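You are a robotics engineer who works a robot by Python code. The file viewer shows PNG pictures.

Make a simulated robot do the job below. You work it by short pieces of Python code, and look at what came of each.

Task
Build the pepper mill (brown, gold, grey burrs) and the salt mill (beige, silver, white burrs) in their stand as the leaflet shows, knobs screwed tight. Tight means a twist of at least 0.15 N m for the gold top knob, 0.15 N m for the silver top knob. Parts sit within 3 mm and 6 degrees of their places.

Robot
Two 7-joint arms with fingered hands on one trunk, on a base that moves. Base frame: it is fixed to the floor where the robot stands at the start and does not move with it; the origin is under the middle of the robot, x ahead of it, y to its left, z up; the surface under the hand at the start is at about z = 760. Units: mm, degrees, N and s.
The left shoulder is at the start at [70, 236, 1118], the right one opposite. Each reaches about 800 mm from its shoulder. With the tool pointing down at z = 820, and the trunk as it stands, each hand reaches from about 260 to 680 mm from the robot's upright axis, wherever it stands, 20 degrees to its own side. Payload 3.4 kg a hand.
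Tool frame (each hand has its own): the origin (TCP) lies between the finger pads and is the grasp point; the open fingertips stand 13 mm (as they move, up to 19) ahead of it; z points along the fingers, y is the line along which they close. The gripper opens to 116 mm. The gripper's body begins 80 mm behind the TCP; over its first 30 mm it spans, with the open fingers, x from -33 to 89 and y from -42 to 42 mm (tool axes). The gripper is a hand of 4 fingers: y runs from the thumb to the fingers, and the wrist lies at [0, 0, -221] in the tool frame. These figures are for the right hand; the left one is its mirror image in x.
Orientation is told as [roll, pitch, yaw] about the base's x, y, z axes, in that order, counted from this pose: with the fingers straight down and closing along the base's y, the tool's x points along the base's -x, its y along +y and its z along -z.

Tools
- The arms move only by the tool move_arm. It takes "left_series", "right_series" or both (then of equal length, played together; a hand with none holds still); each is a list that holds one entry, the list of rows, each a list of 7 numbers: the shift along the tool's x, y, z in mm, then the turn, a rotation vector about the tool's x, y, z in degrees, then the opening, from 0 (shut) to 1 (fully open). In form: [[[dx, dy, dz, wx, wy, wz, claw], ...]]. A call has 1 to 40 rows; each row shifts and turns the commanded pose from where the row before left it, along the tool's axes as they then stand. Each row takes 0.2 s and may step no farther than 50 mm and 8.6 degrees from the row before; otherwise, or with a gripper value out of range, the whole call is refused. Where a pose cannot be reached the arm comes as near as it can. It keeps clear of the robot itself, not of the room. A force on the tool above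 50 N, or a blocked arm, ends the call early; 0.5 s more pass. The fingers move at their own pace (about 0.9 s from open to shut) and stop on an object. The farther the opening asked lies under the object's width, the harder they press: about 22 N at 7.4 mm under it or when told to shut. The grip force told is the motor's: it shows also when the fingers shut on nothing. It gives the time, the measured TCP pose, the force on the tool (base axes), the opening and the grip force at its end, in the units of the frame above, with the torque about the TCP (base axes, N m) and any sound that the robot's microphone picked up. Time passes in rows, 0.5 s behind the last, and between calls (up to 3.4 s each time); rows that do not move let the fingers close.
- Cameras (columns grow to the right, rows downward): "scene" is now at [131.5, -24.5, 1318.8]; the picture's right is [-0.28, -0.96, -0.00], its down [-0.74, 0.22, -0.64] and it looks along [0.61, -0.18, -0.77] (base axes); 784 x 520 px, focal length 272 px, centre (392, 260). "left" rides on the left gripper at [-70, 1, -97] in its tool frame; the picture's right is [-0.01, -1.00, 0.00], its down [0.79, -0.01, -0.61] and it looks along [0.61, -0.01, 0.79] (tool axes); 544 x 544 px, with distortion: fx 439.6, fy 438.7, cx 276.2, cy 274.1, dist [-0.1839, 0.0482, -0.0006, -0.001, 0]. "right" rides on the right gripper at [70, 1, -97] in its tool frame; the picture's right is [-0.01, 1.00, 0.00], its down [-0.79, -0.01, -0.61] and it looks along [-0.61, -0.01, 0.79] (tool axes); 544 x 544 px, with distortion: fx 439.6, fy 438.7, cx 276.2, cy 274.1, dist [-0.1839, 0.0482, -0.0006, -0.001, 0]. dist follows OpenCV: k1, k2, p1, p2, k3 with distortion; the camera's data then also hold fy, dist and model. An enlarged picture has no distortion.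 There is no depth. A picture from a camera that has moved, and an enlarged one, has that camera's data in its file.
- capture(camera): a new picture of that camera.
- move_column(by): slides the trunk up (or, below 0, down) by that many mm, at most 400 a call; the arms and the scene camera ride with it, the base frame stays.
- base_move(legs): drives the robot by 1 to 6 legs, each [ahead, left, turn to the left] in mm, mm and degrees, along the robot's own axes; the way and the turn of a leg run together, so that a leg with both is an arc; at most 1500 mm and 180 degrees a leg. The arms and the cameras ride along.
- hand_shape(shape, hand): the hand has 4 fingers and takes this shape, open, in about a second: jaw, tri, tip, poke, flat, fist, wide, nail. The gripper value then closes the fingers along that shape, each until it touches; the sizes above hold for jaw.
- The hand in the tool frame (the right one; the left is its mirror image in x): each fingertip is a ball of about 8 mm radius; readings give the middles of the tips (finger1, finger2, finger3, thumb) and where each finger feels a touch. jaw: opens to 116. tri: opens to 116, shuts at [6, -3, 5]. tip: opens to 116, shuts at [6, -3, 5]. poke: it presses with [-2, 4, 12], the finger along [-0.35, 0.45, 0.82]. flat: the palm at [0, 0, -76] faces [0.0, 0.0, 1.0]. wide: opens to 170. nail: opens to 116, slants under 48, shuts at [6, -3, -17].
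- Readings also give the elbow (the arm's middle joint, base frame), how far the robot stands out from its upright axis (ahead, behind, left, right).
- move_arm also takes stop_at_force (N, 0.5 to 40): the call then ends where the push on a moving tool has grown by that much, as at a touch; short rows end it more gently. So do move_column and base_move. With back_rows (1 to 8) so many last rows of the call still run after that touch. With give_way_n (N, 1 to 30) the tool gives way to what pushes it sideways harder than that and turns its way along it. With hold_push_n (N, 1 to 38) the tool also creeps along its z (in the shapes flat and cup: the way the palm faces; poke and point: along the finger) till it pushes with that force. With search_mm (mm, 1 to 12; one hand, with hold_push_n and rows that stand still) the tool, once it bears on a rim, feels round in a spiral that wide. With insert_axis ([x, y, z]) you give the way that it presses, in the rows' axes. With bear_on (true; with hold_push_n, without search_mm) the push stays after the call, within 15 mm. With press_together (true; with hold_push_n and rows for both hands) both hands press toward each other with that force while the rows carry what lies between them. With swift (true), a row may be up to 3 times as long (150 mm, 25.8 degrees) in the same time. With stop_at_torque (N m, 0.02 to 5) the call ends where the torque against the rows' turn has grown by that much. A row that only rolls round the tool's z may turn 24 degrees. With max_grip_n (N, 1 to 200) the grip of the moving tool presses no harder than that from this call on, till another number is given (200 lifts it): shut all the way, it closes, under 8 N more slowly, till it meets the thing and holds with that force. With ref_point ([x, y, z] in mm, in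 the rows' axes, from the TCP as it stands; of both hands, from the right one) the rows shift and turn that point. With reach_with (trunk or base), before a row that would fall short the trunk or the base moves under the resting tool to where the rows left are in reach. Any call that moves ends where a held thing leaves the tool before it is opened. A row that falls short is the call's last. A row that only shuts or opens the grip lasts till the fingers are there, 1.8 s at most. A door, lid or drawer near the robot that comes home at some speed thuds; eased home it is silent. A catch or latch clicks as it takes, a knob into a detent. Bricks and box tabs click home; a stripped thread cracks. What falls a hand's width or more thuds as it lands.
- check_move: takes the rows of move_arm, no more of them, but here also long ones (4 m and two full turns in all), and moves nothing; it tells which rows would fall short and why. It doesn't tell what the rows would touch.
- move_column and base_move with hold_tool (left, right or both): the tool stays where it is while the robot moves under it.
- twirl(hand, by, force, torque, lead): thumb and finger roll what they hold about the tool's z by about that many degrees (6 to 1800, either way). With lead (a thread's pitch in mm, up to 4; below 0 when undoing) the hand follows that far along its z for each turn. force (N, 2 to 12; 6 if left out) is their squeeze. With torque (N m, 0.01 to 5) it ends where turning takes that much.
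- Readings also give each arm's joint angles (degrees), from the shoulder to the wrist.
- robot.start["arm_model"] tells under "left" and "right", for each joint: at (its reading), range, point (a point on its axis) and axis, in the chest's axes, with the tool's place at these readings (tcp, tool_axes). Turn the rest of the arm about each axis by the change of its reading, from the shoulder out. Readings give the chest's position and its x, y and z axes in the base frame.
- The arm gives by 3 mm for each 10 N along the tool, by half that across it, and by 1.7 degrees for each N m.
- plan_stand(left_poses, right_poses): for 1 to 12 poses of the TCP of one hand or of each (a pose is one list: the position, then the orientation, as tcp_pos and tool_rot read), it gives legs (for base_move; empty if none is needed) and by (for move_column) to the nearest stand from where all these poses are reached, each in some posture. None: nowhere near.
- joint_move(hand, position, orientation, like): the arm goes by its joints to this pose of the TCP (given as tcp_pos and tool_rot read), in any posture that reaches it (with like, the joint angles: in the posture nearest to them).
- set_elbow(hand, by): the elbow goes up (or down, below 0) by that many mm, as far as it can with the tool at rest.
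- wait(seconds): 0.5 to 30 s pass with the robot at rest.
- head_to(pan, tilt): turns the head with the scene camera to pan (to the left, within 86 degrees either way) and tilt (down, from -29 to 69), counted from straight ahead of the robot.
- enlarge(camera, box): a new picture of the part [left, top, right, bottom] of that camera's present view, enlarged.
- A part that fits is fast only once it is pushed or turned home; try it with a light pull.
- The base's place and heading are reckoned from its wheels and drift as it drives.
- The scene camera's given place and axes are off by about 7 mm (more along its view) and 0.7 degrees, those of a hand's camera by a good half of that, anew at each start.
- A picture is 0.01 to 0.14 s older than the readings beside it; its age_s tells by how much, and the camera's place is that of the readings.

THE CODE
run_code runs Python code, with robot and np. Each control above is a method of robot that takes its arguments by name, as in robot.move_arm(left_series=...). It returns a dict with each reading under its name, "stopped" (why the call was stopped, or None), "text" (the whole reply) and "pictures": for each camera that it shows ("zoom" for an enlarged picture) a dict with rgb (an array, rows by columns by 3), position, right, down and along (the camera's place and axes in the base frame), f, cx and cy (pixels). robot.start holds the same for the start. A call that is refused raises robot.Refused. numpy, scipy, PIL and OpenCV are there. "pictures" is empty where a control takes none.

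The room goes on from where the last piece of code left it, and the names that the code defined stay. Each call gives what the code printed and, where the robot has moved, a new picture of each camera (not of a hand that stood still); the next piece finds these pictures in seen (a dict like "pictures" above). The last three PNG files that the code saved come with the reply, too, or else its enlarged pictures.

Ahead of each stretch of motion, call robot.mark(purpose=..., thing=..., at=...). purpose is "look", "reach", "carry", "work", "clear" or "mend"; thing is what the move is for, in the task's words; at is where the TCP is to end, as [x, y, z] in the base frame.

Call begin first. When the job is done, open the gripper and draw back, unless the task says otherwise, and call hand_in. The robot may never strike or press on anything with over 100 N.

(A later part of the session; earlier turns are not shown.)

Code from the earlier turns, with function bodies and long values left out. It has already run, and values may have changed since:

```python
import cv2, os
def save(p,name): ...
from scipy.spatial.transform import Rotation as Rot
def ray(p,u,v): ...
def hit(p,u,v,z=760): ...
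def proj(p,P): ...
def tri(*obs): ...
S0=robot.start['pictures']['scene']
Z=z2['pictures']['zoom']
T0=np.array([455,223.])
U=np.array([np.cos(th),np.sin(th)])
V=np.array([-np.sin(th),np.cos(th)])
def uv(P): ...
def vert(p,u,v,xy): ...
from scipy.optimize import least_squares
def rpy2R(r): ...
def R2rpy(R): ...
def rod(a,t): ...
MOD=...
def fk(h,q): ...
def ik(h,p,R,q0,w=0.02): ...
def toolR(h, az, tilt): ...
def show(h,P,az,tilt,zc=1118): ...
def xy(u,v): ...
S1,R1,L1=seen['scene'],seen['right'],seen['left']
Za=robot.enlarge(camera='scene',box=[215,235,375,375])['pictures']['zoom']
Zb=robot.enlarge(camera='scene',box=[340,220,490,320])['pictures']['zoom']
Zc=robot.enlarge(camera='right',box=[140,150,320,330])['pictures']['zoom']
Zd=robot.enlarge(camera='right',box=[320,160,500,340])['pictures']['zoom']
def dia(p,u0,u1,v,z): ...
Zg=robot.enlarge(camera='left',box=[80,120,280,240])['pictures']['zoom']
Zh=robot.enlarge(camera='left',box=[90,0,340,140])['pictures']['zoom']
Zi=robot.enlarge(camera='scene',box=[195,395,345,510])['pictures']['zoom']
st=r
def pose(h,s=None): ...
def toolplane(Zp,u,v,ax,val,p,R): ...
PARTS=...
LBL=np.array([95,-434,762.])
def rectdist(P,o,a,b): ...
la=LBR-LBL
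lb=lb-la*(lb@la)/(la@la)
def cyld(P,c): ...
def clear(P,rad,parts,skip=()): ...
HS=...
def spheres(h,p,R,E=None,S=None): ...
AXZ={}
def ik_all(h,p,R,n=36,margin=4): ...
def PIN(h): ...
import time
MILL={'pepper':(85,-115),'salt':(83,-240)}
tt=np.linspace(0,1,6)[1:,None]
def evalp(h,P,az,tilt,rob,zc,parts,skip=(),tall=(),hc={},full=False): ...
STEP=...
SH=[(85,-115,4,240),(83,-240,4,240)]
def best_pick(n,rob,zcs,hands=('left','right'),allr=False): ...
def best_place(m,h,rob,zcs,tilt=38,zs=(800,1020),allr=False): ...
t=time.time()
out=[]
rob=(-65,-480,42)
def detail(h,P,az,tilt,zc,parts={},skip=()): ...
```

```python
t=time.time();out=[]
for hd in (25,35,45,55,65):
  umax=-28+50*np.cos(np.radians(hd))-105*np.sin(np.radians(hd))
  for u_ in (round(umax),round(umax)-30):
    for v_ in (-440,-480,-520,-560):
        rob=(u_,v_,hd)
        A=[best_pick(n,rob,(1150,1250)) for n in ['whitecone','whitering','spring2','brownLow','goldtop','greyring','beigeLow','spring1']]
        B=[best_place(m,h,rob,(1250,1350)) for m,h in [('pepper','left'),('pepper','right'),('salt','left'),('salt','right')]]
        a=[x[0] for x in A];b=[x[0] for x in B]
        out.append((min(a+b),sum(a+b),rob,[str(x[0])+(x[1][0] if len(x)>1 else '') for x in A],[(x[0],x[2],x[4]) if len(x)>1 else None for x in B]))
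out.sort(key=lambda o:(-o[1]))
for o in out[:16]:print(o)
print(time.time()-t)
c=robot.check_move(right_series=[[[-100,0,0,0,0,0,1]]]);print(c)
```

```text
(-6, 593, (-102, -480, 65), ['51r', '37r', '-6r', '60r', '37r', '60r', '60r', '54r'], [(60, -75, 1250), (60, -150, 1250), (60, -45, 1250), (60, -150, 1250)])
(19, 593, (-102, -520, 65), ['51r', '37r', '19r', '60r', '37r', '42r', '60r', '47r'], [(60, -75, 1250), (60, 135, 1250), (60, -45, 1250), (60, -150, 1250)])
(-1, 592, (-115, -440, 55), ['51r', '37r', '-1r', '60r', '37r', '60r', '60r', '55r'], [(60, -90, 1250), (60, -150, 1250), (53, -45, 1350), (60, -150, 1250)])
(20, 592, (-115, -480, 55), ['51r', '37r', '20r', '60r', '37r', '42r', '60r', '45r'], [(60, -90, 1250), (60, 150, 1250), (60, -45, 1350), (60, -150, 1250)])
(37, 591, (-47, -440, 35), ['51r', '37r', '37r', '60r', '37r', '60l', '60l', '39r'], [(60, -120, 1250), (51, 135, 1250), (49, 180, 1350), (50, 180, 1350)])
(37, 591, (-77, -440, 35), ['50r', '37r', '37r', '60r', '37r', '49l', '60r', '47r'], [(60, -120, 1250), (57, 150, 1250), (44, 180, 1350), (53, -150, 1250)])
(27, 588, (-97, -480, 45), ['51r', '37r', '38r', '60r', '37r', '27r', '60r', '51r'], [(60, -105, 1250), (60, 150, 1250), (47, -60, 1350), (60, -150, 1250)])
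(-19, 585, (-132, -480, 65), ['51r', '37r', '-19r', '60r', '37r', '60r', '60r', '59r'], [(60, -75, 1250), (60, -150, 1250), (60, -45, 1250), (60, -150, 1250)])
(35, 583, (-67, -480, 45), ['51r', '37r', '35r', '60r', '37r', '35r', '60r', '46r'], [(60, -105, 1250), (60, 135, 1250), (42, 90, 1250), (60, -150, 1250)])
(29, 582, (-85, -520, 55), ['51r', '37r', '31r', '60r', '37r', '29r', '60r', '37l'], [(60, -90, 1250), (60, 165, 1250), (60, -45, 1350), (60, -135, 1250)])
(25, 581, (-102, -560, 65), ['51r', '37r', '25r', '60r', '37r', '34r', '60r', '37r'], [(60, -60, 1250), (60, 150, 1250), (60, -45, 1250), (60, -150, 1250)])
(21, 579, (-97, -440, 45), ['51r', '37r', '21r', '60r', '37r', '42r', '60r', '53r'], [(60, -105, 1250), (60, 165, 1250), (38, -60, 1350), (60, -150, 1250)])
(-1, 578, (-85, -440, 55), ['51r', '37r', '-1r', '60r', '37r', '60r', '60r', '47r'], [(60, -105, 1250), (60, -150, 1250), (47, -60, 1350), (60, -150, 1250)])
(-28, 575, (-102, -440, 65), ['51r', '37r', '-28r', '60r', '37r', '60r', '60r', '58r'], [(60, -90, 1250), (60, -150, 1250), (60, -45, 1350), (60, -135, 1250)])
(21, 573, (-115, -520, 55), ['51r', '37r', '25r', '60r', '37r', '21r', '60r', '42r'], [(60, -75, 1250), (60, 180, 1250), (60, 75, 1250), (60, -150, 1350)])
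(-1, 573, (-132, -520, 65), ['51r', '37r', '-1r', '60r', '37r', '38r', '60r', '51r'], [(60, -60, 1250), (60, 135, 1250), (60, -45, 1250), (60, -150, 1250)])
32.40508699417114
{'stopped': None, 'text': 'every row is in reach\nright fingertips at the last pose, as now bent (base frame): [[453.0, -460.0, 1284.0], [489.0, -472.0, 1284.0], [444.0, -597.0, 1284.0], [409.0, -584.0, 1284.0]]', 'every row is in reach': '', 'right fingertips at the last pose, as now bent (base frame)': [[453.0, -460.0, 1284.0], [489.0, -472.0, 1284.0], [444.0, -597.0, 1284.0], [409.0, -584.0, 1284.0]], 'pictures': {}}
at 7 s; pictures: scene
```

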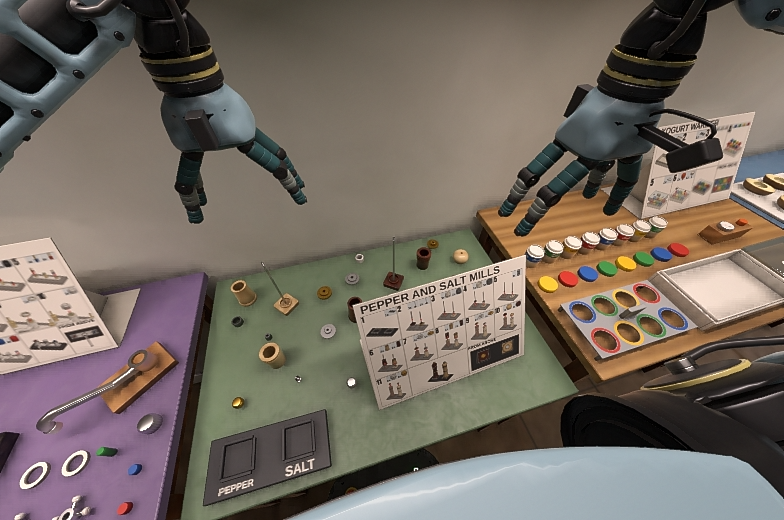

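```python
rob=(-88,-485,50)
for n in STEP:
    res=[b for b in best_pick(n,rob,(1180,1250,1317),hands=('right',),allr=True)]
    d={}
    for b in res:
        if b[0]>15: d.setdefault((b[3],b[4]),[]).append((b[2],b[0]))
    print(n,{k:sorted(v) for k,v in d.items() if k[0]==38 or k==(0,1250)} if STEP[n]<8 else {k:sorted(v) for k,v in d.items() if k==(0,1250)})
for m in MILL:
    for az in (135,165,180,210):
      for z in (800,1020): print(m,az,z,detail('right',MILL[m]+(z,),az,38,1250))
```

```text
greycone {}
whitecone {(38, 1180): [(-105, 51), (-90, 42), (-75, 17)], (38, 1250): [(-105, 51), (-90, 32)], (38, 1317): [(-105, 51), (-90, 39)]}
greyring {(38, 1180): [(15, 42)]}
whitering {(38, 1180): [(0, 37)], (38, 1250): [(0, 37)], (38, 1317): [(0, 37)]}
spring1 {(38, 1317): [(15, 36), (30, 56), (45, 34), (60, 19)], (38, 1250): [(15, 37), (30, 43), (45, 26)], (38, 1180): [(15, 29), (30, 24), (45, 28)]}
spring2 {(38, 1180): [(60, 24), (75, 21)], (38, 1250): [(60, 23), (75, 21)]}
beigeLow {(38, 1180): [(15, 60), (30, 60), (45, 60), (60, 60), (75, 60), (90, 60)], (38, 1250): [(30, 60), (45, 60), (60, 60), (75, 60)]}
brownLow {(38, 1180): [(-105, 53), (-90, 45), (-75, 41), (-60, 40), (-45, 16), (75, 20), (90, 38), (105, 58), (120, 60), (135, 60)], (38, 1250): [(-105, 60), (-90, 60), (-75, 57), (-60, 46), (-45, 18), (75, 23), (90, 52), (105, 60), (120, 60), (135, 60)], (38, 1317): [(-105, 60), (-90, 60), (-75, 60), (-60, 46), (-45, 19), (75, 23), (90, 47), (105, 60), (120, 60), (135, 60)]}
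goldmid {(38, 1180): [(-90, 51), (-75, 60), (-60, 60), (-45, 60), (-30, 45), (-15, 20), (15, 24), (30, 51), (45, 39), (60, 39), (75, 45), (90, 28), (105, 28), (120, 28), (135, 37)], (38, 1250): [(-75, 60), (-60, 60), (-45, 60), (-30, 45), (-15, 20), (15, 24), (30, 51), (45, 39), (60, 39), (75, 45), (90, 28), (105, 28), (120, 28), (135, 37)], (38, 1317): [(-45, 60), (-30, 45), (-15, 20), (15, 24), (30, 51), (45, 39), (60, 39), (75, 45), (90, 28), (105, 28), (120, 28)]}
silvmid {(38, 1180): [(-105, 45), (-90, 28), (-75, 28), (-60, 28), (-45, 37), (-30, 34), (-15, 30), (0, 39), (15, 17), (60, 40), (75, 60), (90, 60), (105, 60), (120, 41)], (38, 1250): [(-90, 28), (-75, 28), (-60, 28), (-45, 37), (-30, 34), (-15, 30), (0, 39), (15, 17), (60, 40), (75, 60), (90, 60), (105, 60), (120, 41)], (38, 1317): [(-75, 28), (-60, 28), (-45, 37), (-30, 34), (-15, 30), (0, 39), (15, 17), (60, 40), (75, 60), (90, 60), (105, 60), (120, 41)]}
beigeUp {(0, 1250): [(-105, 60), (-90, 60), (-75, 60), (-60, 60), (-45, 60), (-30, 60), (-15, 60), (0, 60), (15, 60), (30, 60), (45, 60), (60, 60), (75, 60), (90, 60), (105, 60), (120, 60), (135, 60)]}
brownUp {(0, 1250): [(-105, 60), (-90, 60), (-75, 60), (-60, 60), (-45, 60), (-30, 60), (-15, 60), (0, 60), (15, 60), (30, 60), (45, 60), (60, 60), (75, 60), (90, 60), (105, 60), (120, 60), (135, 60)]}
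silvtop {(0, 1250): [(-105, 52), (-90, 54), (-75, 55), (-60, 56), (-45, 57), (-30, 58), (-15, 58), (0, 58), (15, 58), (30, 58), (45, 57), (60, 56), (75, 54), (90, 53), (105, 51), (120, 50), (135, 49)]}
goldtop {}
beigehead {(0, 1250): [(-105, 60), (-90, 60), (-75, 60), (-60, 60), (-45, 60), (-30, 60), (-15, 60), (0, 60), (15, 60), (30, 60), (45, 60), (60, 38), (75, 19), (90, 24), (105, 49), (120, 60), (135, 60)]}
brownhead {(0, 1250): [(-105, 19), (-90, 24), (-75, 49), (-60, 60), (-45, 60), (-30, 60), (-15, 60), (0, 60), (15, 52), (30, 32), (45, 31), (60, 49), (75, 59), (90, 57), (105, 56), (120, 55), (135, 54)]}
goldknob {(0, 1250): [(-105, 60), (-90, 60), (-75, 60), (-60, 60), (-45, 60), (-30, 59), (-15, 57), (0, 56), (15, 54), (30, 53), (45, 52), (60, 52), (75, 51), (90, 52), (105, 52), (120, 53), (135, 55)]}
silvknob {}
pepper 135 800  | 54 [  80    8 -129   86 -102   12   92] Ez1183 c72 | 54 [  80    8 -129   86   78  -12  -88] Ez1183 c72
pepper 135 1020  | 60 [ 103   22 -111  110  -84   33   90] Ez1298 c197 | 60 [ 103   22 -111  110   96  -33  -90] Ez1298 c197
pepper 165 800  | 60 [  77    3 -126   66  -36   35    3] Ez1171 c96 | 25 [  61    9 -100   66  108  -48 -164] Ez1113 c45
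pepper 165 1020  | 60 [ 87  19 -95  92 -64  57  38] Ez1235 c168 | 60 [  64   16  -68   92   92  -77 -136] Ez1141 c94
pepper 180 800  | 60 [  67    0 -111   51  -52   56   -6] Ez1135 c73
pepper 180 1020  | 60 [ 86  13 -93  81 -58  69  20] Ez1229 c164 | 55 [  66   10  -67   81   97  -86 -154] Ez1147 c91
pepper 210 800 None
pepper 210 1020  | 56 [ 83  -4 -88  54 -60  96 -11] Ez1217 c152 | 34 [  97   -7 -113   54  147  -86  161] Ez1270 c191
salt 135 800  | 12 [ -22   -7  -20  113 -158   81   19] Ez990 c22 | 12 [ -22   -7  -20  113   22  -81 -161] Ez990 c22
salt 135 1020  | 14 [ 128   28 -134  139 -107   15  122] Ez1390 c175 | 14 [ 139   18 -141  139   21   -4    1] Ez1436 c187
salt 165 800  | 33 [  84   19 -136  100  -51   17   15] Ez1203 c50 | 22 [  74   26 -123  100  106  -27 -152] Ez1166 c32
salt 165 1020  | 58 [ 111   35 -120  125  -53   37   39] Ez1322 c176 | 58 [ 111   35 -120  125  127  -37 -141] Ez1322 c176
salt 180 800  | 42 [  73   22 -120   92  -62   39    7] Ez1161 c52 | 12 [  62   27 -106   92  103  -49 -168] Ez1123 c28
salt 180 1020  | 60 [ 108   31 -117  116  -45   48   19] Ez1313 c191 | 60 [  61   33  -69  116  100  -80 -142] Ez1139 c104
salt 210 800  | 59 [  78    5 -127   75  -46   57  -24] Ez1177 c89 | 49 [  78    5 -127   75  134  -57  156] Ez1177 c89
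salt 210 1020  | 60 [ 101   19 -110   99  -42   72   -5] Ez1289 c194 | 20 [ 112   14 -122   99  151  -65  165] Ez1336 c206
at 7 s; pictures: none, as the robot has not moved
```

```python
def leg_to(u_,v_,hd,s):
    x0,y0,h0=s['robot x, y, heading'];d=xy(u_,v_)-[x0,y0];phi=(hd-20.3)-h0
    a=np.radians(h0+phi/2);k=1/np.sinc(np.radians(phi/2)/np.pi)
    return [float(k*(np.cos(a)*d[0]+np.sin(a)*d[1])),float(k*(-np.sin(a)*d[0]+np.cos(a)*d[1])),float(phi)]
leg=leg_to(-90,-482,49,st);print(leg)
robot.mark(purpose='reach',thing='brown base with shaft',at=[640,-315,1288])
st=robot.base_move(legs=[leg]);print(st['text']);print(uv(st['robot x, y, heading'][:2]))
```

```text
[43.77517466937009, -111.73612858237213, 48.599999999999994]
clock: 10.3
left_tcp_pos: [586.2, 95.8, 1282.8]
left_tool_rot: [0.2, 0.1, 28.9]
left_wrist_force: [0.3, 0.9, -0.1]
left_wrist_torque: [0.03, 0.01, 0.0]
left_finger_gap: 115.9
left_grasp_force: 0.1
left_shape: tip
left_fingertips: [[-19.2, 65.9, 5.2], [19.2, 66.0, 4.9], [18.5, -66.5, 4.7], [-18.9, -65.5, 5.2]]
left_joint angles: [100.4, 21.0, -69.4, 82.4, -82.9, 115.2, -25.3]
left_elbow: [347.6, 236.0, 1372.6]
right_tcp_pos: [643.0, -314.1, 1288.6]
right_tool_rot: [0.1, 0.1, 28.7]
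right_wrist_force: [-0.2, 0.4, -0.2]
right_wrist_torque: [0.01, 0.01, -0.02]
right_finger_gap: 115.9
right_grasp_force: 0.1
right_shape: tip
right_fingertips: [[18.7, 66.3, 5.3], [-19.2, 65.8, 5.2], [-18.6, -65.9, 4.8], [19.0, -65.7, 5.6]]
right_joint angles: [7.7, 114.3, 22.3, 122.5, -52.8, 100.0, 129.1]
right_elbow: [507.8, -583.2, 1439.7]
trunk travel left (down, up): [-823.0, 117.0]
robot x, y, heading: [202.1, -195.6, 28.8]
stands out: [570.0, 263.0, 381.0, 559.0]
chest position: [208.9, -196.3, 1316.3]
chest axes: [[0.8763, 0.4818, -0.0026], [-0.4818, 0.8763, 0.0011], [0.0028, 0.0003, 1.0]]
head pan, tilt: [-16.5, 50.4]
[ -91.96 -480.34]
at 10 s; pictures: scene, right, left
```

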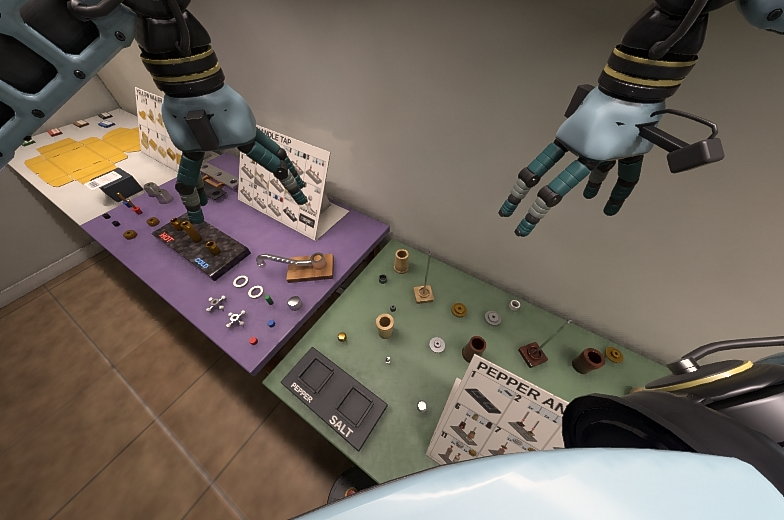

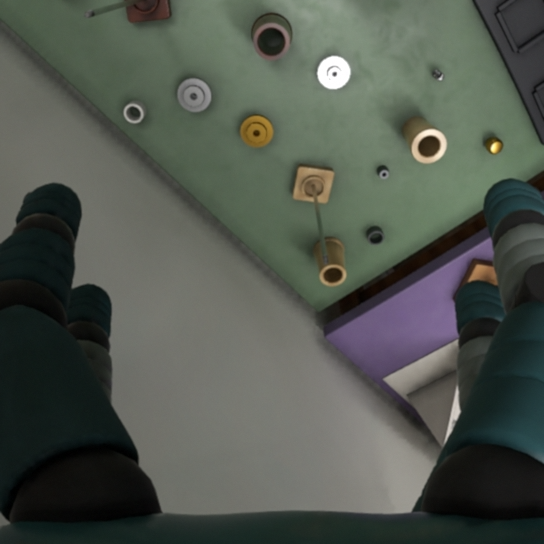

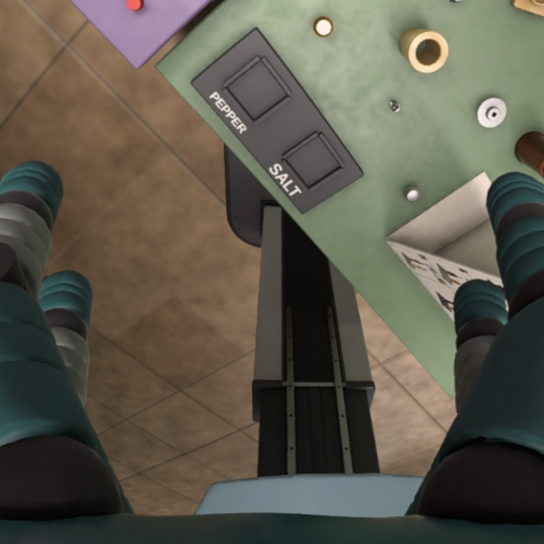

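```python
S2,R2,L2=seen['scene'],seen['right'],seen['left']
def zoom(cam,box): return robot.enlarge(camera=cam,box=[int(round(b)) for b in box])['pictures']['zoom']
A1=zoom('scene',[365,240,525,350]);A2=zoom('scene',[270,325,450,455]);A3=zoom('scene',[480,290,640,395])
```

```text
at 10 s; pictures: 041_zoom.png, 042_zoom.png, 043_zoom.png
```

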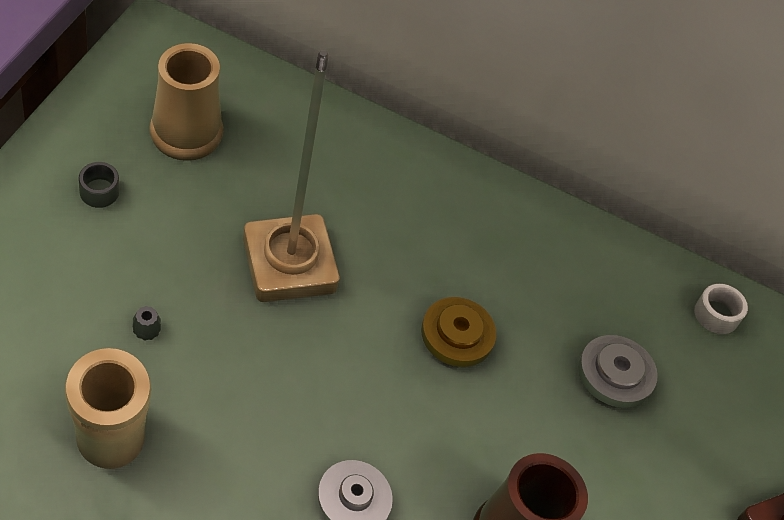

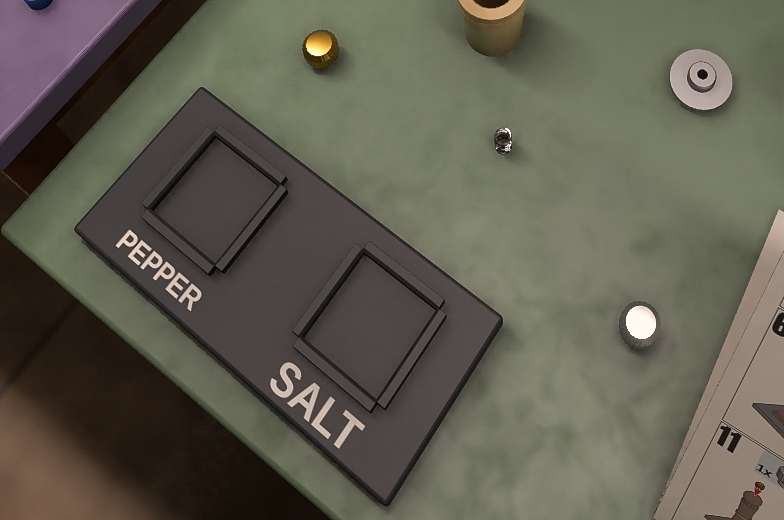

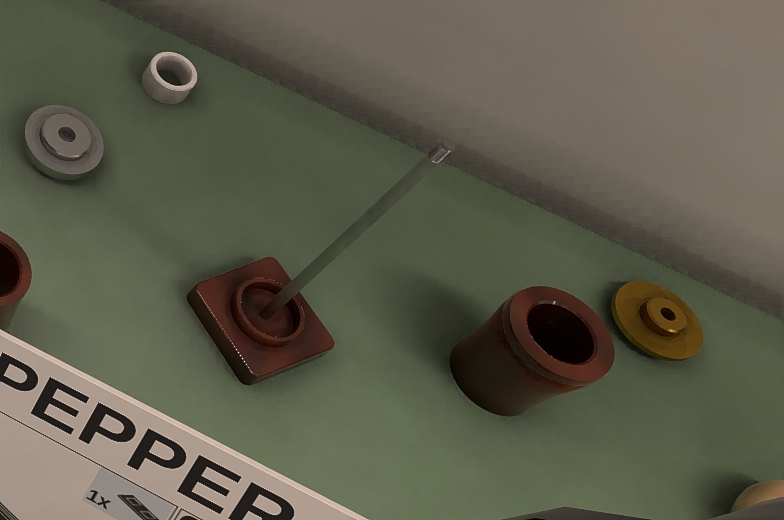

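```python
B1=zoom('right',[80,0,280,200]);B2=zoom('right',[280,110,460,290]);B3=zoom('right',[310,0,544,234])
```

```text
at 10 s; pictures: 044_zoom.png, 045_zoom.png, 046_zoom.png
```

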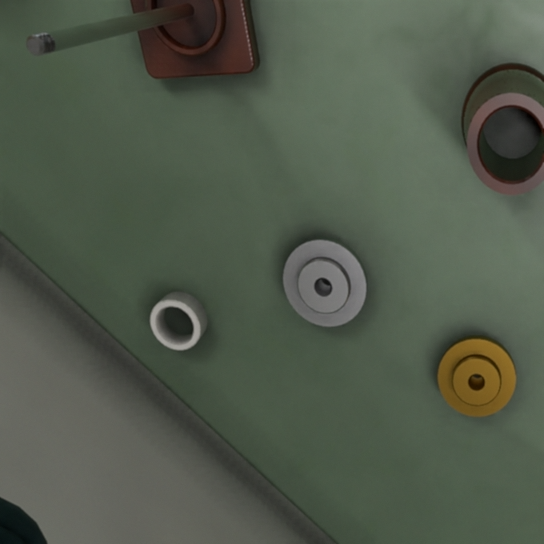

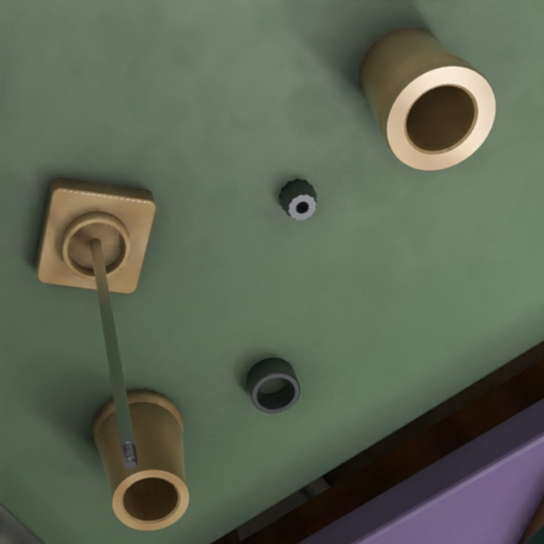

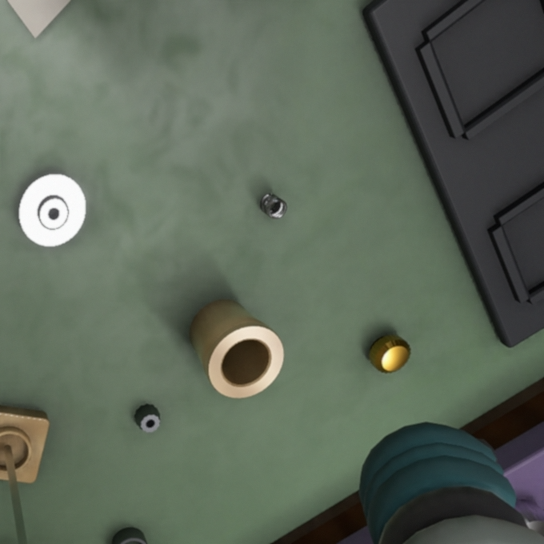

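```python
C1=zoom('left',[180,20,380,220]);C2=zoom('left',[300,0,530,230])
```

```text
at 10 s; pictures: 047_zoom.png, 048_zoom.png
```

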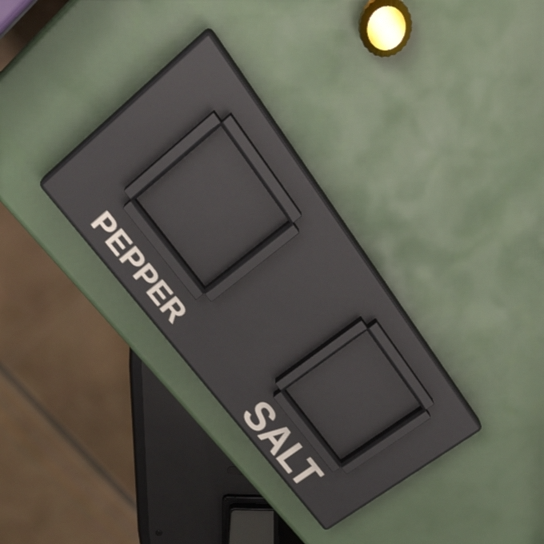

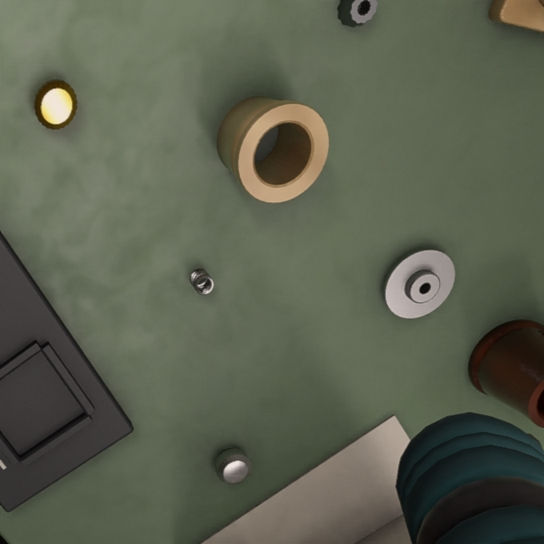

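```python
OBS=[]  # (camera, stand, picture, name, u, v)
def add(cam,stand,pic,**k):
    pic={a:b for a,b in pic.items() if a!='rgb'}
    for n,q in k.items(): OBS.append((cam,stand,pic,n,q[0],q[1]))
add('scene',0,Z,beigeLow=(258,128),greyring=(229,221),beigetip=(355,25),beigeroot=(371,214),goldmid=(488,212),silvmid=(581,199),brownLow=(583,240),silvtop=(476,305),beigeUp=(305,291),browntip=(773,42))
add('scene',1,Za,beigeLow=(182,190),greyring=(177,316),greycone=(289,373),beigeUp=(296,433),beigetip=(270,103),beigeroot=(358,251),goldmid=(499,208),silvmid=(604,156),silvtop=(513,352),whitering=(631,81))
add('scene',1,Zb,whitering=(103,191),silvmid=(65,298),browntip=(283,89),brownroot=(281,311),brownUp=(438,170),goldtop=(485,116),beigehead=(635,172))
add('right',1,Zc,beigehead=(192,306),brownUp=(440,357),goldtop=(322,413))
add('right',1,Zd,brownroot=(107,216),browntip=(172,449),whitering=(221,385),silvmid=(315,284),goldmid=(488,243),brownLow=(424,124))
add('left',1,Zh,beigeUp=(188,138),silvtop=(451,50),goldknob=(79,270),silvknob=(493,333))
add('scene',1,Zi,goldknob=(244,29),pFL=(189,229),pFR=(316,192),pNR=(308,336),pNL=(171,381),sFL=(458,152),sFR=(579,118),sNR=(585,253),sNL=(459,293))
add('left',1,Zg,pFL=(103,217),pFR=(211,222),pNR=(221,322),pNL=(120,319),sFL=(338,231),sFR=(445,237),sNR=(443,335),sNL=(340,329))
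add('scene',2,A1,beigeLow=(188,66),greyring=(98,177),greycone=(147,316),beigeUp=(108,386),beigetip=(322,55),beigeroot=(291,251),goldmid=(461,324),silvmid=(622,363),whitering=(724,301),silvtop=(357,490),brownLow=(548,492))
add('scene',2,A2,goldknob=(319,43),silvtop=(702,74),silvknob=(641,322),pFL=(216,134),pFR=(280,183),pNR=(214,266),pNL=(150,208),sFL=(364,248),sFR=(438,309),sNR=(377,403),sNL=(301,334))
add('scene',2,A3,whitering=(174,71),silvmid=(67,134),browntip=(447,149),brownroot=(266,312),brownUp=(560,335),goldtop=(668,314))
add('right',2,B1,browntip=(35,44),brownroot=(188,11),whitering=(176,323),silvmid=(323,287),goldmid=(477,381),brownLow=(511,144))
add('right',2,B2,beigeUp=(441,118),greycone=(302,207),greyring=(275,392),beigeLow=(151,499),beigetip=(130,461),beigeroot=(96,243))
add('right',2,B3,silvtop=(53,214),beigeUp=(246,362),greycone=(150,423),goldknob=(394,358))
add('left',2,C1,goldknob=(385,27),pFL=(222,121),pFR=(293,221),pNR=(206,289),pNL=(132,196),sFL=(368,327),sFR=(424,411),sNR=(341,462),sNL=(283,389))
add('left',2,C2,goldknob=(57,106),beigeUp=(283,153),greycone=(364,8),silvtop=(425,289),silvknob=(234,471))
CAL={c:np.zeros(6) for c in ('scene','right','left')}
def fix(pic,cam,cal=None,stand=None):
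    c=CAL[cam] if cal is None else cal
    M=np.array([pic['right'],pic['down'],pic['along']]).T;u_,_,vt=np.linalg.svd(M);M=u_@vt
    pos=np.array(pic['position'])+M@c[:3];M=M@Rot.from_rotvec(np.radians(c[3:])).as_matrix()
    if stand is not None:
        Rz=rod(np.array([0,0,1.]),np.radians(stand[2]));o=np.array([500,-200,0.]);pos=Rz@(pos-o)+o+[stand[0],stand[1],0];M=Rz@M
    q=dict(pic);q.update(position=pos,right=M[:,0],down=M[:,1],along=M[:,2]);return q
PT={};EXTRA=[]
def ba(verbose=True):
    names=sorted({o[3] for o in OBS});cams=['scene','right','left']
    X0=[PT[n] if n in PT else tri(*[(o[2],o[4],o[5]) for o in OBS if o[3]==n])[0] for n in names]
    pics={}
    for o in OBS: pics.setdefault(id(o[2]),[]).append(o)
    pics=list(pics.values());idx={n:i for i,n in enumerate(names)}
    sig=np.r_[4,4,6,.4,.4,.4,[2.3,2.3,3,.25,.25,.25]*2,[5,5,.7]*2]
    def res(x,rep=False):
        cal={c:x[6*i:6*i+6] for i,c in enumerate(cams)};stn={0:x[18:21],1:x[21:24],2:None};X=x[24:24+3*len(names)].reshape(-1,3);J=x[24+3*len(names):].reshape(-1,6);out=[x[:24]/sig,(J/[.3,.3,.3,.05,.05,.05]).ravel()]
        for k,g in enumerate(pics):
            q=fix(g[0][2],g[0][0],cal[g[0][0]]+J[k],stn[g[0][1]]);e=np.atleast_2d(proj(q,X[[idx[o[3]] for o in g]]))-np.array([o[4:6] for o in g]);out.append(e.ravel()/1.2)
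            if rep:
                for o,ee in zip(g,e):
                    if np.hypot(*ee)>3: print('  big',o[0],o[1],o[3],ee)
        P=dict(zip(names,X))
        out.append(np.r_[(P['browntip']-P['brownroot'])[:2]/.7,(P['beigetip']-P['beigeroot'])[:2]/.7,[(P[a][2]-P[b][2])/.4 for a,b in [('browntip','beigetip'),('brownroot','beigeroot'),('goldmid','silvmid'),('goldtop','silvtop'),('beigeUp','brownUp'),('beigeLow','brownLow'),('greyring','whitering'),('goldknob','silvknob'),('pFL','sNR'),('pNL','sFR')]]])
        for f in EXTRA: out.append(f(P,cal))
        return np.concatenate(out)
    x0=np.r_[np.concatenate([CAL[c] for c in cams]),np.zeros(6),np.ravel(X0),np.zeros(6*len(pics))]
    s=least_squares(res,x0,loss='soft_l1',f_scale=2,x_scale='jac');x=s.x;res(x,True)
    sd=np.sqrt(np.diag(np.linalg.inv(s.jac.T@s.jac)))
    for i,c in enumerate(cams): CAL[c]=x[6*i:6*i+6];print(c,CAL[c],sd[6*i:6*i+6])
    global STN;STN={0:x[18:21],1:x[21:24]};print(STN,'rms',np.sqrt(np.mean(s.fun**2)))
    for i,n in enumerate(names):
        PT[n]=x[24+3*i:27+3*i]
        if verbose: print(n,PT[n],uv(PT[n]),sd[24+3*i:27+3*i])
ba()
```

```text
scene [ 1.16  1.32  2.19 -0.08  0.3   0.39] [2.09 2.06 2.43 0.12 0.15 0.16]
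right [-1.17 -0.01 -1.76 -0.09 -0.18  0.17] [1.98 1.84 2.25 0.12 0.16 0.17]
left [-1.48 -1.19 -0.94  0.59  0.11 -0.59] [1.99 2.11 2.1  0.25 0.16 0.21]
{0: array([ 0.53, -0.88, -0.34]), 1: array([-0.29, -1.76, -0.56])} rms 0.5771175689664021
beigeLow [915.58 -66.87 829.55] [ 532.54 -112.08  829.55] [3.05 2.37 3.89]
beigeUp [668.19 -65.1  823.66] [ 299.9  -196.25  823.66] [2.17 1.95 3.78]
beigehead [ 616.79 -729.14  796.08] [ 482.07 -836.87  796.08] [3.5  4.54 5.54]
beigeroot [ 816.48 -157.86  772.75] [ 471.16 -231.79  772.75] [2.54 2.15 4.17]
beigetip [ 816.59 -157.63  973.18] [ 471.19 -231.54  973.18] [2.49 2.09 3.1 ]
brownLow [ 652.87 -316.56  829.48] [ 372.77 -437.39  829.48] [2.24 2.21 3.88]
brownUp [ 680.22 -606.52  823.69] [ 499.02 -699.87  823.69] [2.76 3.36 3.8 ]
brownroot [ 684.2  -480.81  772.74] [ 459.14 -580.58  772.74] [2.43 2.79 4.16]
browntip [ 684.11 -481.06  973.25] [ 459.14 -580.84  973.25] [2.36 2.69 3.1 ]
goldknob [621.99  51.46 776.85] [ 216.14 -102.95  776.85] [2.26 2.17 4.26]
goldmid [ 781.68 -273.49  774.85] [ 478.64 -352.32  774.85] [2.66 2.27 4.31]
goldtop [ 729.14 -700.39  774.39] [ 577.47 -770.93  774.39] [3.16 3.92 4.26]
greycone [747.54 -72.12 771.99] [ 376.76 -175.3   771.99] [2.47 2.07 4.24]
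greyring [848.49 -16.76 773.29] [452.24 -88.35 773.29] [2.94 2.36 4.44]
pFL [546.83 100.45 777.08] [128.65 -83.07 777.08] [2.28 2.32 4.37]
pFR [524.25  45.15 777.43] [ 126.65 -142.77  777.43] [2.21 2.14 4.37]
pNL [491.47 124.11 778.16] [ 68.51 -80.09 778.16] [2.32 2.42 4.39]
pNR [468.98  68.35 777.67] [  66.77 -140.2   777.67] [2.27 2.22 4.44]
sFL [496.94 -19.78 778.45] [ 123.56 -213.15  778.45] [2.17 2.01 4.39]
sFR [473.09 -75.36 778.18] [ 120.47 -273.55  778.18] [2.16 1.95 4.39]
sNL [441.93   3.55 779.21] [  63.88 -210.35  779.21] [2.24 2.07 4.46]
sNR [418.51 -51.73 777.1 ] [  61.09 -270.32  777.1 ] [2.24 1.99 4.39]
silvknob [ 491.49 -197.13  776.83] [ 179.98 -381.37  776.83] [2.14 2.02 4.28]
silvmid [ 774.27 -374.55  774.86] [ 506.76 -449.67  774.86] [2.69 2.53 4.3 ]
silvtop [ 656.63 -218.6   774.41] [ 342.31 -344.21  774.41] [2.24 2.02 4.24]
whitering [ 834.8  -442.84  773.31] [ 587.22 -492.71  773.31] [3.05 2.86 4.44]
at 10 s; pictures: none, as the robot has not moved
```

```python
def Zf(cam,box):
    raw=zoom(cam,box);q=fix(raw,cam);q['raw']=raw;return q
def yaw_of(pic,corners,z):
    P=np.array([hit(pic,*c,z=z) for c in corners])[:,:2];e=np.roll(P,-1,0)-P
    a=np.degrees(np.angle(np.mean(np.exp(4j*np.arctan2(e[:,1],e[:,0])))))/4
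    return a,np.linalg.norm(e,axis=1),P.mean(0)
print('brown',yaw_of(fix(A3,'scene'),[(275,253),(338,348),(251,381),(190,287)],769))
print('brown',yaw_of(fix(Zb,'scene',stand=STN[1]),[(257,265),(337,287),(306,357),(223,331)],769))
print('beige',yaw_of(fix(A1,'scene'),[(243,219),(324,212),(341,282),(255,291)],769))
print('beige',yaw_of(fix(B2,'right'),[(51,186),(158,200),(135,295),(35,283)],769))
POCK={m:np.mean([PT[k+c] for c in ('FL','FR','NL','NR')],0) for m,k in (('pepper','p'),('salt','s'))};print(POCK,np.degrees(np.arctan2(*(POCK['pepper']-POCK['salt'])[1::-1]))-90)
# obstacles updated, in table frame
ZT=756
for n in PARTS:
    k={'brownbase':'brownroot','brownshaft':'brownroot','beigebase':'beigeroot','beigeshaft':'beigeroot'}.get(n,n)
    if k in PT: PARTS[n]=tuple(uv(PT[k])[:2])+PARTS[n][2:]
    else: PARTS[n]=(PARTS[n][0]-5,PARTS[n][1]-7)+PARTS[n][2:]
print('leaflet',uv(tri((fix(S2,'scene'),474,355),(fix(S1,'scene',stand=STN[1]),353,304),(fix(S0,'scene',stand=STN[0]),449.5,171.5),(fix(L1,'left',stand=STN[1]),400,136))[0]),uv(tri((fix(S1,'scene',stand=STN[1]),522,256),(fix(R1,'right',stand=STN[1]),133,197))[0]),uv(hit(fix(L2,'left'),387,240,758)))
def chest(s=None):
    s=s or st;M=np.array(s['chest axes'],float).T;u_,_,vt=np.linalg.svd(M);return np.array(s['chest position'],float),u_@vt
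def toT(P): P=np.atleast_2d(P);d=P[:,:2]-T0;return np.c_[d@U,d@V,P[:,2]]
def fkw(h,q,s=None):
    C,Rc=chest(s);p,R,pts=fk(h,q);return C+Rc@p,Rc@R,C+pts@Rc.T
def armclear(h,q,parts,skip=(),s=None):
    p,R,pts=fkw(h,q,s);P,rad=spheres(h,p,R,pts[3],pts[1]);return clear(toT(P),rad,parts,skip)
def TR(h,azT,tilt): return toolR(h,azT-20.3,tilt)
def options(h,P,R,parts={},skip=(),s=None,n=36):
    C,Rc=chest(s);Q,E,mg=ik_all(h,Rc.T@(P-C),Rc.T@R,n=n);k=(Q[:,5]>0)&(Q[:,2]<60)
    for q,e,m_ in zip(Q[k],E[k],mg[k]): print('  ',q.round(),'Ez',round(e[2]+C[2]),'mg',round(m_),[round(x) if not isinstance(x,str) else x for x in armclear(h,q,parts,skip,s)])
for az in (90,135):
    print(az);options('right',PT['browntip']+[0,0,60],TR('right',az,0),PARTS,('brownshaft',),n=18)
for az in (135,180):
    print('place',az);options('right',POCK['pepper']+[0,0,200],TR('right',az,0),PARTS,n=18)
```

```text
brown (np.float64(30.30418508924455), array([57.25, 57.  , 55.45, 58.95]), array([ 683.98, -481.88]))
brown (np.float64(32.14301753074404), array([55.39, 58.41, 56.21, 56.88]), array([ 685.99, -482.19]))
beige (np.float64(17.876774153831267), array([57.13, 56.8 , 58.43, 57.75]), array([ 818.65, -157.69]))
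beige (np.float64(20.2963026346976), array([57.39, 56.85, 56.3 , 57.1 ]), array([ 817.84, -157.38]))
{'pepper': array([507.88,  84.52, 777.59]), 'salt': array([457.62, -35.83, 778.24])} -22.670857034024493
leaflet [ 251.15 -428.34 1022.55] [ 276.7  -854.07 1004.38] [ 101.46 -438.36  758.  ]
90
   [ -55.   58.   55.  123. -107.   96.   55.] Ez 1232 mg 11 [106, 'wall', 126]
   [ -6. 138. -44. 123. -51.  32.  41.] Ez 1504 mg 9 [106, 'wall', 126]
   [ 14. 126. -50. 123. -72.  46.  54.] Ez 1458 mg 21 [106, 'wall', 126]
   [ 45. 116. -69. 123. -85.  63.  58.] Ez 1392 mg 21 [106, 'wall', 126]
   [  88.  114. -101.  123.  -96.   79.   58.] Ez 1313 mg 21 [106, 'wall', 126]
   [ 125.  122. -125.  123. -107.   96.   55.] Ez 1232 mg 19 [106, 'wall', 126]
135
   [ -55.   58.   55.  123. -107.   96.   10.] Ez 1232 mg 11 [101, 'wall', 128]
   [ -6. 138. -44. 123. -51.  32.  -4.] Ez 1504 mg 9 [101, 'wall', 128]
   [ 14. 126. -50. 123. -72.  46.   9.] Ez 1458 mg 21 [101, 'wall', 128]
   [ 45. 116. -69. 123. -85.  63.  13.] Ez 1392 mg 21 [101, 'wall', 128]
   [  88.  114. -101.  123.  -96.   79.   13.] Ez 1313 mg 21 [101, 'wall', 128]
   [ 125.  122. -125.  123. -107.   96.   10.] Ez 1232 mg 19 [101, 'wall', 128]
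place 135
   [ 106.  -16. -129.   77.  -60.   54.   82.] Ez 1369 mg 7 [202, 'goldknob', 261]
   [  95.   -9. -116.   77.  -79.   65.   87.] Ez 1325 mg 14 [202, 'goldknob', 244]
   [  82.   -4. -103.   77.  -95.   77.   87.] Ez 1273 mg 19 [202, 'goldknob', 204]
   [  69.   -3.  -88.   77. -111.   88.   85.] Ez 1220 mg 20 [157, 'leaflet', 157]
   [  56.   -5.  -74.   77. -128.   98.   79.] Ez 1173 mg 17 [106, 'leaflet', 106]
   [  44.  -10.  -61.   77. -146.  107.   70.] Ez 1136 mg 8 [74, 'leaflet', 74]
place 180
   [ 106.  -16. -129.   77.  -60.   54.   37.] Ez 1369 mg 7 [226, 'goldknob', 262]
   [  95.   -9. -116.   77.  -79.   65.   42.] Ez 1325 mg 14 [226, 'goldknob', 244]
   [  82.   -4. -103.   77.  -95.   77.   42.] Ez 1273 mg 19 [204, 'leaflet', 204]
   [  69.   -3.  -88.   77. -111.   88.   40.] Ez 1220 mg 20 [157, 'leaflet', 157]
   [  56.   -5.  -74.   77. -128.   98.   34.] Ez 1173 mg 17 [106, 'leaflet', 106]
   [  44.  -10.  -61.   77. -146.  107.   25.] Ez 1136 mg 8 [74, 'leaflet', 74]
at 10 s; pictures: none, as the robot has not moved
```

```python
from scipy.spatial.transform import Slerp
def W3(u_,v_,z): return np.r_[xy(u_,v_),z]
def dense(ws,blend=60):
    # ws: [(p,R,open)], corners rounded
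    P=[np.array(w[0],float) for w in ws];Rs=Rot.from_matrix([w[1] for w in ws]);O=[w[2] for w in ws]
    L=[max(np.linalg.norm(P[i+1]-P[i]),np.degrees((Rs[i].inv()*Rs[i+1]).magnitude())*5.5,1e-3) for i in range(len(ws)-1)]
    s=np.r_[0,np.cumsum(L)];sl=Slerp(s,Rs)
    def lin(t):
        t=min(max(t,0),s[-1]);return np.array([np.interp(t,s,[p[k] for p in P]) for k in range(3)]),sl(t),np.interp(t,s,O)
    def at(t):
        for i in range(1,len(ws)-1):
            b=min(blend,L[i-1]/2,L[i]/2)
            if abs(t-s[i])<b:
                a=(t-s[i]+b)/(2*b);A=lin(s[i]-b+a*b);B=lin(s[i]+a*b)
                return A[0]*(1-a)+B[0]*a,(A[1]*Rot.from_rotvec((A[1].inv()*B[1]).as_rotvec()*a)),lin(t)[2]
        return lin(t)
    return at,s[-1]
def profile(n,ramp=2):
    w=np.array([min(1,(i+.7)/(ramp+.7),(n-i-.4)/(ramp+1.)) for i in range(n)]);return np.cumsum(w)/w.sum()
def mkrows(h,ws,step=40,blend=60,n=None,s=None,o0=None):
    s=s or st;p,R=pose(h,s);ws=[(p,R,OPEN[h] if o0 is None else o0)]+list(ws);at,L=dense(ws,blend)
    if n is None:
        n=1
        while np.diff(np.r_[0,profile(n)]).max()*L>step: n+=1
    rows=[];poses=[];Rr=Rot.from_matrix(R)
    for f in profile(n):
        q,Q,o=at(f*L);rows.append([float(x) for x in np.r_[Rr.inv().apply(q-p),np.degrees((Rr.inv()*Q).as_rotvec()),np.clip(o,0,1)]]);p,Rr=q,Q;poses.append((q,Q.as_matrix()))
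    return rows,poses
def jac(h,q):
    p,R,_=fk(h,q);J=np.zeros((6,7))
    for i in range(7):
        d=q.copy();d[i]+=.01;a,b,_=fk(h,d);J[:,i]=np.r_[a-p,Rot.from_matrix(b@R.T).as_rotvec()*200]/.01
    return p,R,J
def simulate(h,poses,parts,skip=(),s=None,q=None,pr=True):
    s=s or st;C,Rc=chest(s);q=np.array(s[h+'_joint angles'],float) if q is None else q.copy();log=[]
    for P,R in poses:
        for it in range(6):
            p,Rq,J=jac(h,q);e=np.r_[Rc.T@(P-C)-p,Rot.from_matrix(Rc.T@R@Rq.T).as_rotvec()*200]
            if np.linalg.norm(e)<.3: break
            dq=J.T@np.linalg.solve(J@J.T+.02*np.eye(6),e);q=np.clip(q+dq*min(1,8/np.abs(dq).max()),MOD[h]['rng'][:,0],MOD[h]['rng'][:,1])
        c=armclear(h,q,parts,skip,s);log.append((q.copy(),c,np.linalg.norm(e),fkw(h,q,s)[2][3]))
    if pr:
        k=int(np.argmin([l[1][0] for l in log]));print(h,len(log),'rows; min clear',round(log[k][1][0]),log[k][1][1],'row',k,'leaflet',round(min(l[1][2] for l in log)),'maxerr',round(max(l[2] for l in log),1),'end q',q.round(),'elbow',log[-1][3].round())
    return log
OPEN={'left':1.,'right':1.}
def go(right=None,left=None,step=40,blend=60,dry=False,parts=None,skip=(),hold=0,**kw):
    global st
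    hs={h:w for h,w in (('right',right),('left',left)) if w};n=max(len(mkrows(h,w,step,blend)[0]) for h,w in hs.items());args={}
    for h,w in hs.items():
        rows,poses=mkrows(h,w,step,blend,n);rows+=[[0.]*6+[rows[-1][6]]]*hold;args[h+'_series']=[rows]
        if dry: simulate(h,poses,PARTS if parts is None else parts,skip)
    if dry: print(robot.check_move(**args)['text'].split('\n')[0][:600]);return
    st=robot.move_arm(**args,**kw)
    for h,w in hs.items():
        OPEN[h]=w[-1][2];p,R=pose(h)
        print(h,'tcp',p,'err',p-w[-1][0],np.degrees(Rot.from_matrix(R@w[-1][1].T).as_rotvec()),'gap',st[h+'_finger_gap'],'grip',st[h+'_grasp_force'],'F',st[h+'_wrist_force'],'\n   q',st[h+'_joint angles'],'elbow',st[h+'_elbow'],'tips',st[h+'_fingertips'])
    ex=[l for l in st['text'].split('\n') if not l.startswith(('left_','right_','clock','trunk','robot x','stands','chest','head'))]
    print('stopped',st['stopped'],ex,'chest',st['chest position'])
    return st
Rg=TR('right',100,0);pre=PT['browntip']+[0,0,55]-Rg@PIN('right')
wr=[(pre+[0,0,90],Rg,.5),(pre,Rg,.3)]
Rl=TR('left',-75,20);wl=[(W3(20,140,1120),Rl,1.)]
go(right=wr,left=wl,dry=True,skip=('brownshaft',))
```

```text
right 12 rows; min clear 114 wall row 10 leaflet 119 maxerr 60.2 end q [ -46.   55.   50.  124. -111.  101.   44.] elbow [ 418. -619. 1207.]
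left 12 rows; min clear 384 leaflet row 0 leaflet 384 maxerr 0.1 end q [ 82.  46. -72.  58. -83. 105. -20.] elbow [ 252.  300. 1295.]
every row is in reach
at 10 s; pictures: scene
```

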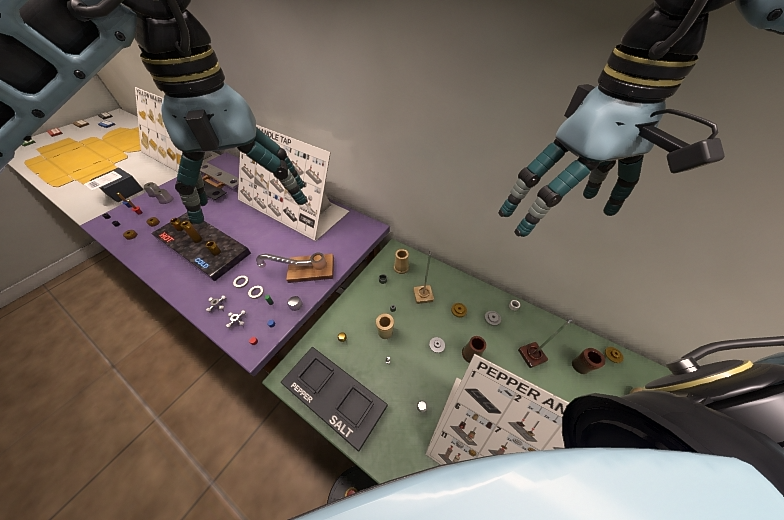

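```python
def best_q(h,P,R,like,s=None,n=180):
    C,Rc=chest(s);Q,E,mg=ik_all(h,Rc.T@(P-C),Rc.T@R,n=n)
    if not len(Q): return None
    return Q[np.argmin(np.linalg.norm(Q-like,axis=1))]
def jpath(h,q1,parts=None,skip=(),s=None,q0=None,pr=True):
    s=s or st;q0=np.array(s[h+'_joint angles'],float) if q0 is None else q0;out=[]
    for a in np.linspace(0,1,21):
        q=q0+(q1-q0)*a;p,R,pts=fkw(h,q,s);out.append((armclear(h,q,PARTS if parts is None else parts,skip,s),uv(p),np.degrees(np.arccos(-R[2,2]))))
    k=int(np.argmin([o[0][0] for o in out]))
    if pr: print('q1',q1.round(),'min clear',round(out[k][0][0]),out[k][0][1],k,'path',[(o[1].round().astype(int).tolist(),round(o[2])) for o in out[::4]])
    return out
def jm(h,P,R,like,dry=False,**kw):
    global st
    q1=best_q(h,P,R,np.array(like,float));jpath(h,q1,**kw)
    if dry: return
    st=robot.joint_move(hand=h,position=[float(x) for x in P],orientation=[float(x) for x in R2rpy(R)],like=[float(x) for x in q1])
    p,Rm=pose(h);print(h,'tcp',p,'err',p-P,np.degrees(Rot.from_matrix(Rm@R.T).as_rotvec()),'q',st[h+'_joint angles'],'elbow',st[h+'_elbow'],'stopped',st['stopped'],'chest',st['chest position'],'gap',st[h+'_finger_gap'])
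pre=PT['browntip']+[0,0,70]-Rg@PIN('right')
o=jpath('right',best_q('right',pre,Rg,np.array([45,116,-69,123,-85,63,48.])),skip=('brownshaft',))
if min(x[0][0] for x in o)>40 and min(x[1][2] for x in o)>1020:
    robot.mark(purpose='reach',thing='brown base with shaft',at=list(map(float,pre)))
    jm('right',pre,Rg,[45,116,-69,123,-85,63,48.],skip=('brownshaft',))
```

```text
Traceback (most recent call last):
  File "code27", line 20, in <module>
    o=jpath('right',best_q('right',pre,Rg,np.array([45,116,-69,123,-85,63,48.])),skip=('brownshaft',))
  File "code27", line 11, in jpath
    if pr: print('q1',q1.round(),'min clear',round(out[k][0][0]),out[k][0][1],k,'path',[(o[1].round().astype(int).tolist(),round(o[2])) for o in out[::4]])
                                                                                                                           ~~~~~^^^^^^
ValueError: cannot convert float NaN to integer
at 10 s; pictures: none, as the robot has not moved
```

```python
def jpath(h,q1,parts=None,skip=(),s=None,q0=None,pr=True):
    s=s or st;q0=np.array(s[h+'_joint angles'],float) if q0 is None else q0;out=[]
    for a in np.linspace(0,1,21):
        q=q0+(q1-q0)*a;p,R,pts=fkw(h,q,s);out.append((armclear(h,q,PARTS if parts is None else parts,skip,s),uv(p),np.degrees(np.arccos(np.clip(-R[2,2],-1,1)))))
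    k=int(np.argmin([o[0][0] for o in out]))
    if pr: print('q1',q1.round(),'min clear',round(out[k][0][0]),out[k][0][1],k,'path',[(o[1].round().astype(int).tolist(),round(o[2])) for o in out[::4]])
    return out
o=jpath('right',best_q('right',pre,Rg,np.array([45,116,-69,123,-85,63,48.])),skip=('brownshaft',))
if min(x[0][0] for x in o)>40 and min(x[1][2] for x in o)>1020:
    robot.mark(purpose='reach',thing='brown base with shaft',at=list(map(float,pre)))
    jm('right',pre,Rg,[45,116,-69,123,-85,63,48.],skip=('brownshaft',))
```

```text
q1 [ 47. 117. -68. 124. -84.  66.  49.] min clear 103 wall 16 path [([360, -439, 1290], 0), ([397, -451, 1248], 1), ([429, -475, 1203], 1), ([451, -506, 1154], 1), ([461, -541, 1103], 1), ([455, -575, 1049], 0)]
q1 [ 47. 117. -68. 124. -84.  66.  49.] min clear 103 wall 16 path [([360, -439, 1290], 0), ([397, -451, 1248], 1), ([429, -475, 1203], 1), ([451, -506, 1154], 1), ([461, -541, 1103], 1), ([455, -575, 1049], 0)]
right tcp [ 682.3 -473.9 1047.8] err [ 0.07  0.72 -0.45] [-0.18  0.13 -0.1 ] q [44.4, 117.6, -65.9, 124.6, -83.4, 64.7, 49.1] elbow [447.1, -622.7, 1400.0] stopped None chest [208.0, -197.1, 1316.4] gap 115.9
at 14 s; pictures: scene, right
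```

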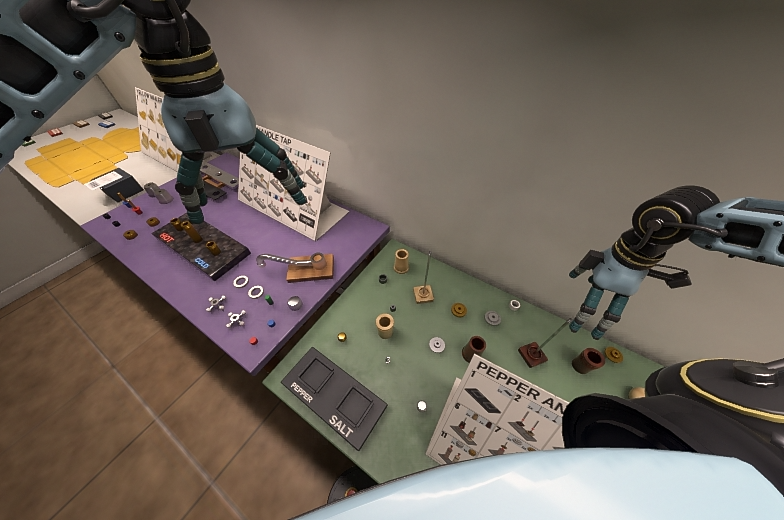

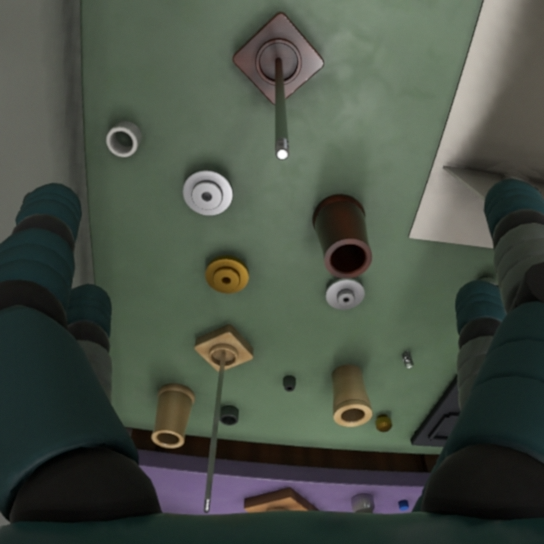

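```python
D1=Zf('right',[190,0,370,180]);D2=Zf('right',[100,110,380,330]);D3=Zf('right',[140,310,430,530])
for D,ns in ((D1,['browntip','brownroot']),(D2,['whitering','silvmid','goldmid','brownLow','silvtop']),(D3,['beigeroot','beigetip','beigeLow','greyring','greycone','beigeUp','goldknob'])): print({n:proj(D,PT[n]).round(1) for n in ns})
```

```text
{'browntip': array([242.8, 448.1]), 'brownroot': array([250.8, 191.7])}
{'whitering': array([ 36.3, 118.3]), 'silvmid': array([204.8, 227.9]), 'goldmid': array([244.2, 385.7]), 'brownLow': array([470.7, 344.3]), 'silvtop': array([469.7, 424.2])}
{'beigeroot': array([157.5, 135.3]), 'beigetip': array([117.5, 429.1]), 'beigeLow': array([ 54.9, 291.3]), 'greyring': array([166. , 254.1]), 'greycone': array([272.5, 196.8]), 'beigeUp': array([384.2, 247.7]), 'goldknob': array([443.3, 273.7])}
at 14 s; pictures: 053_zoom.png, 054_zoom.png, 055_zoom.png
```

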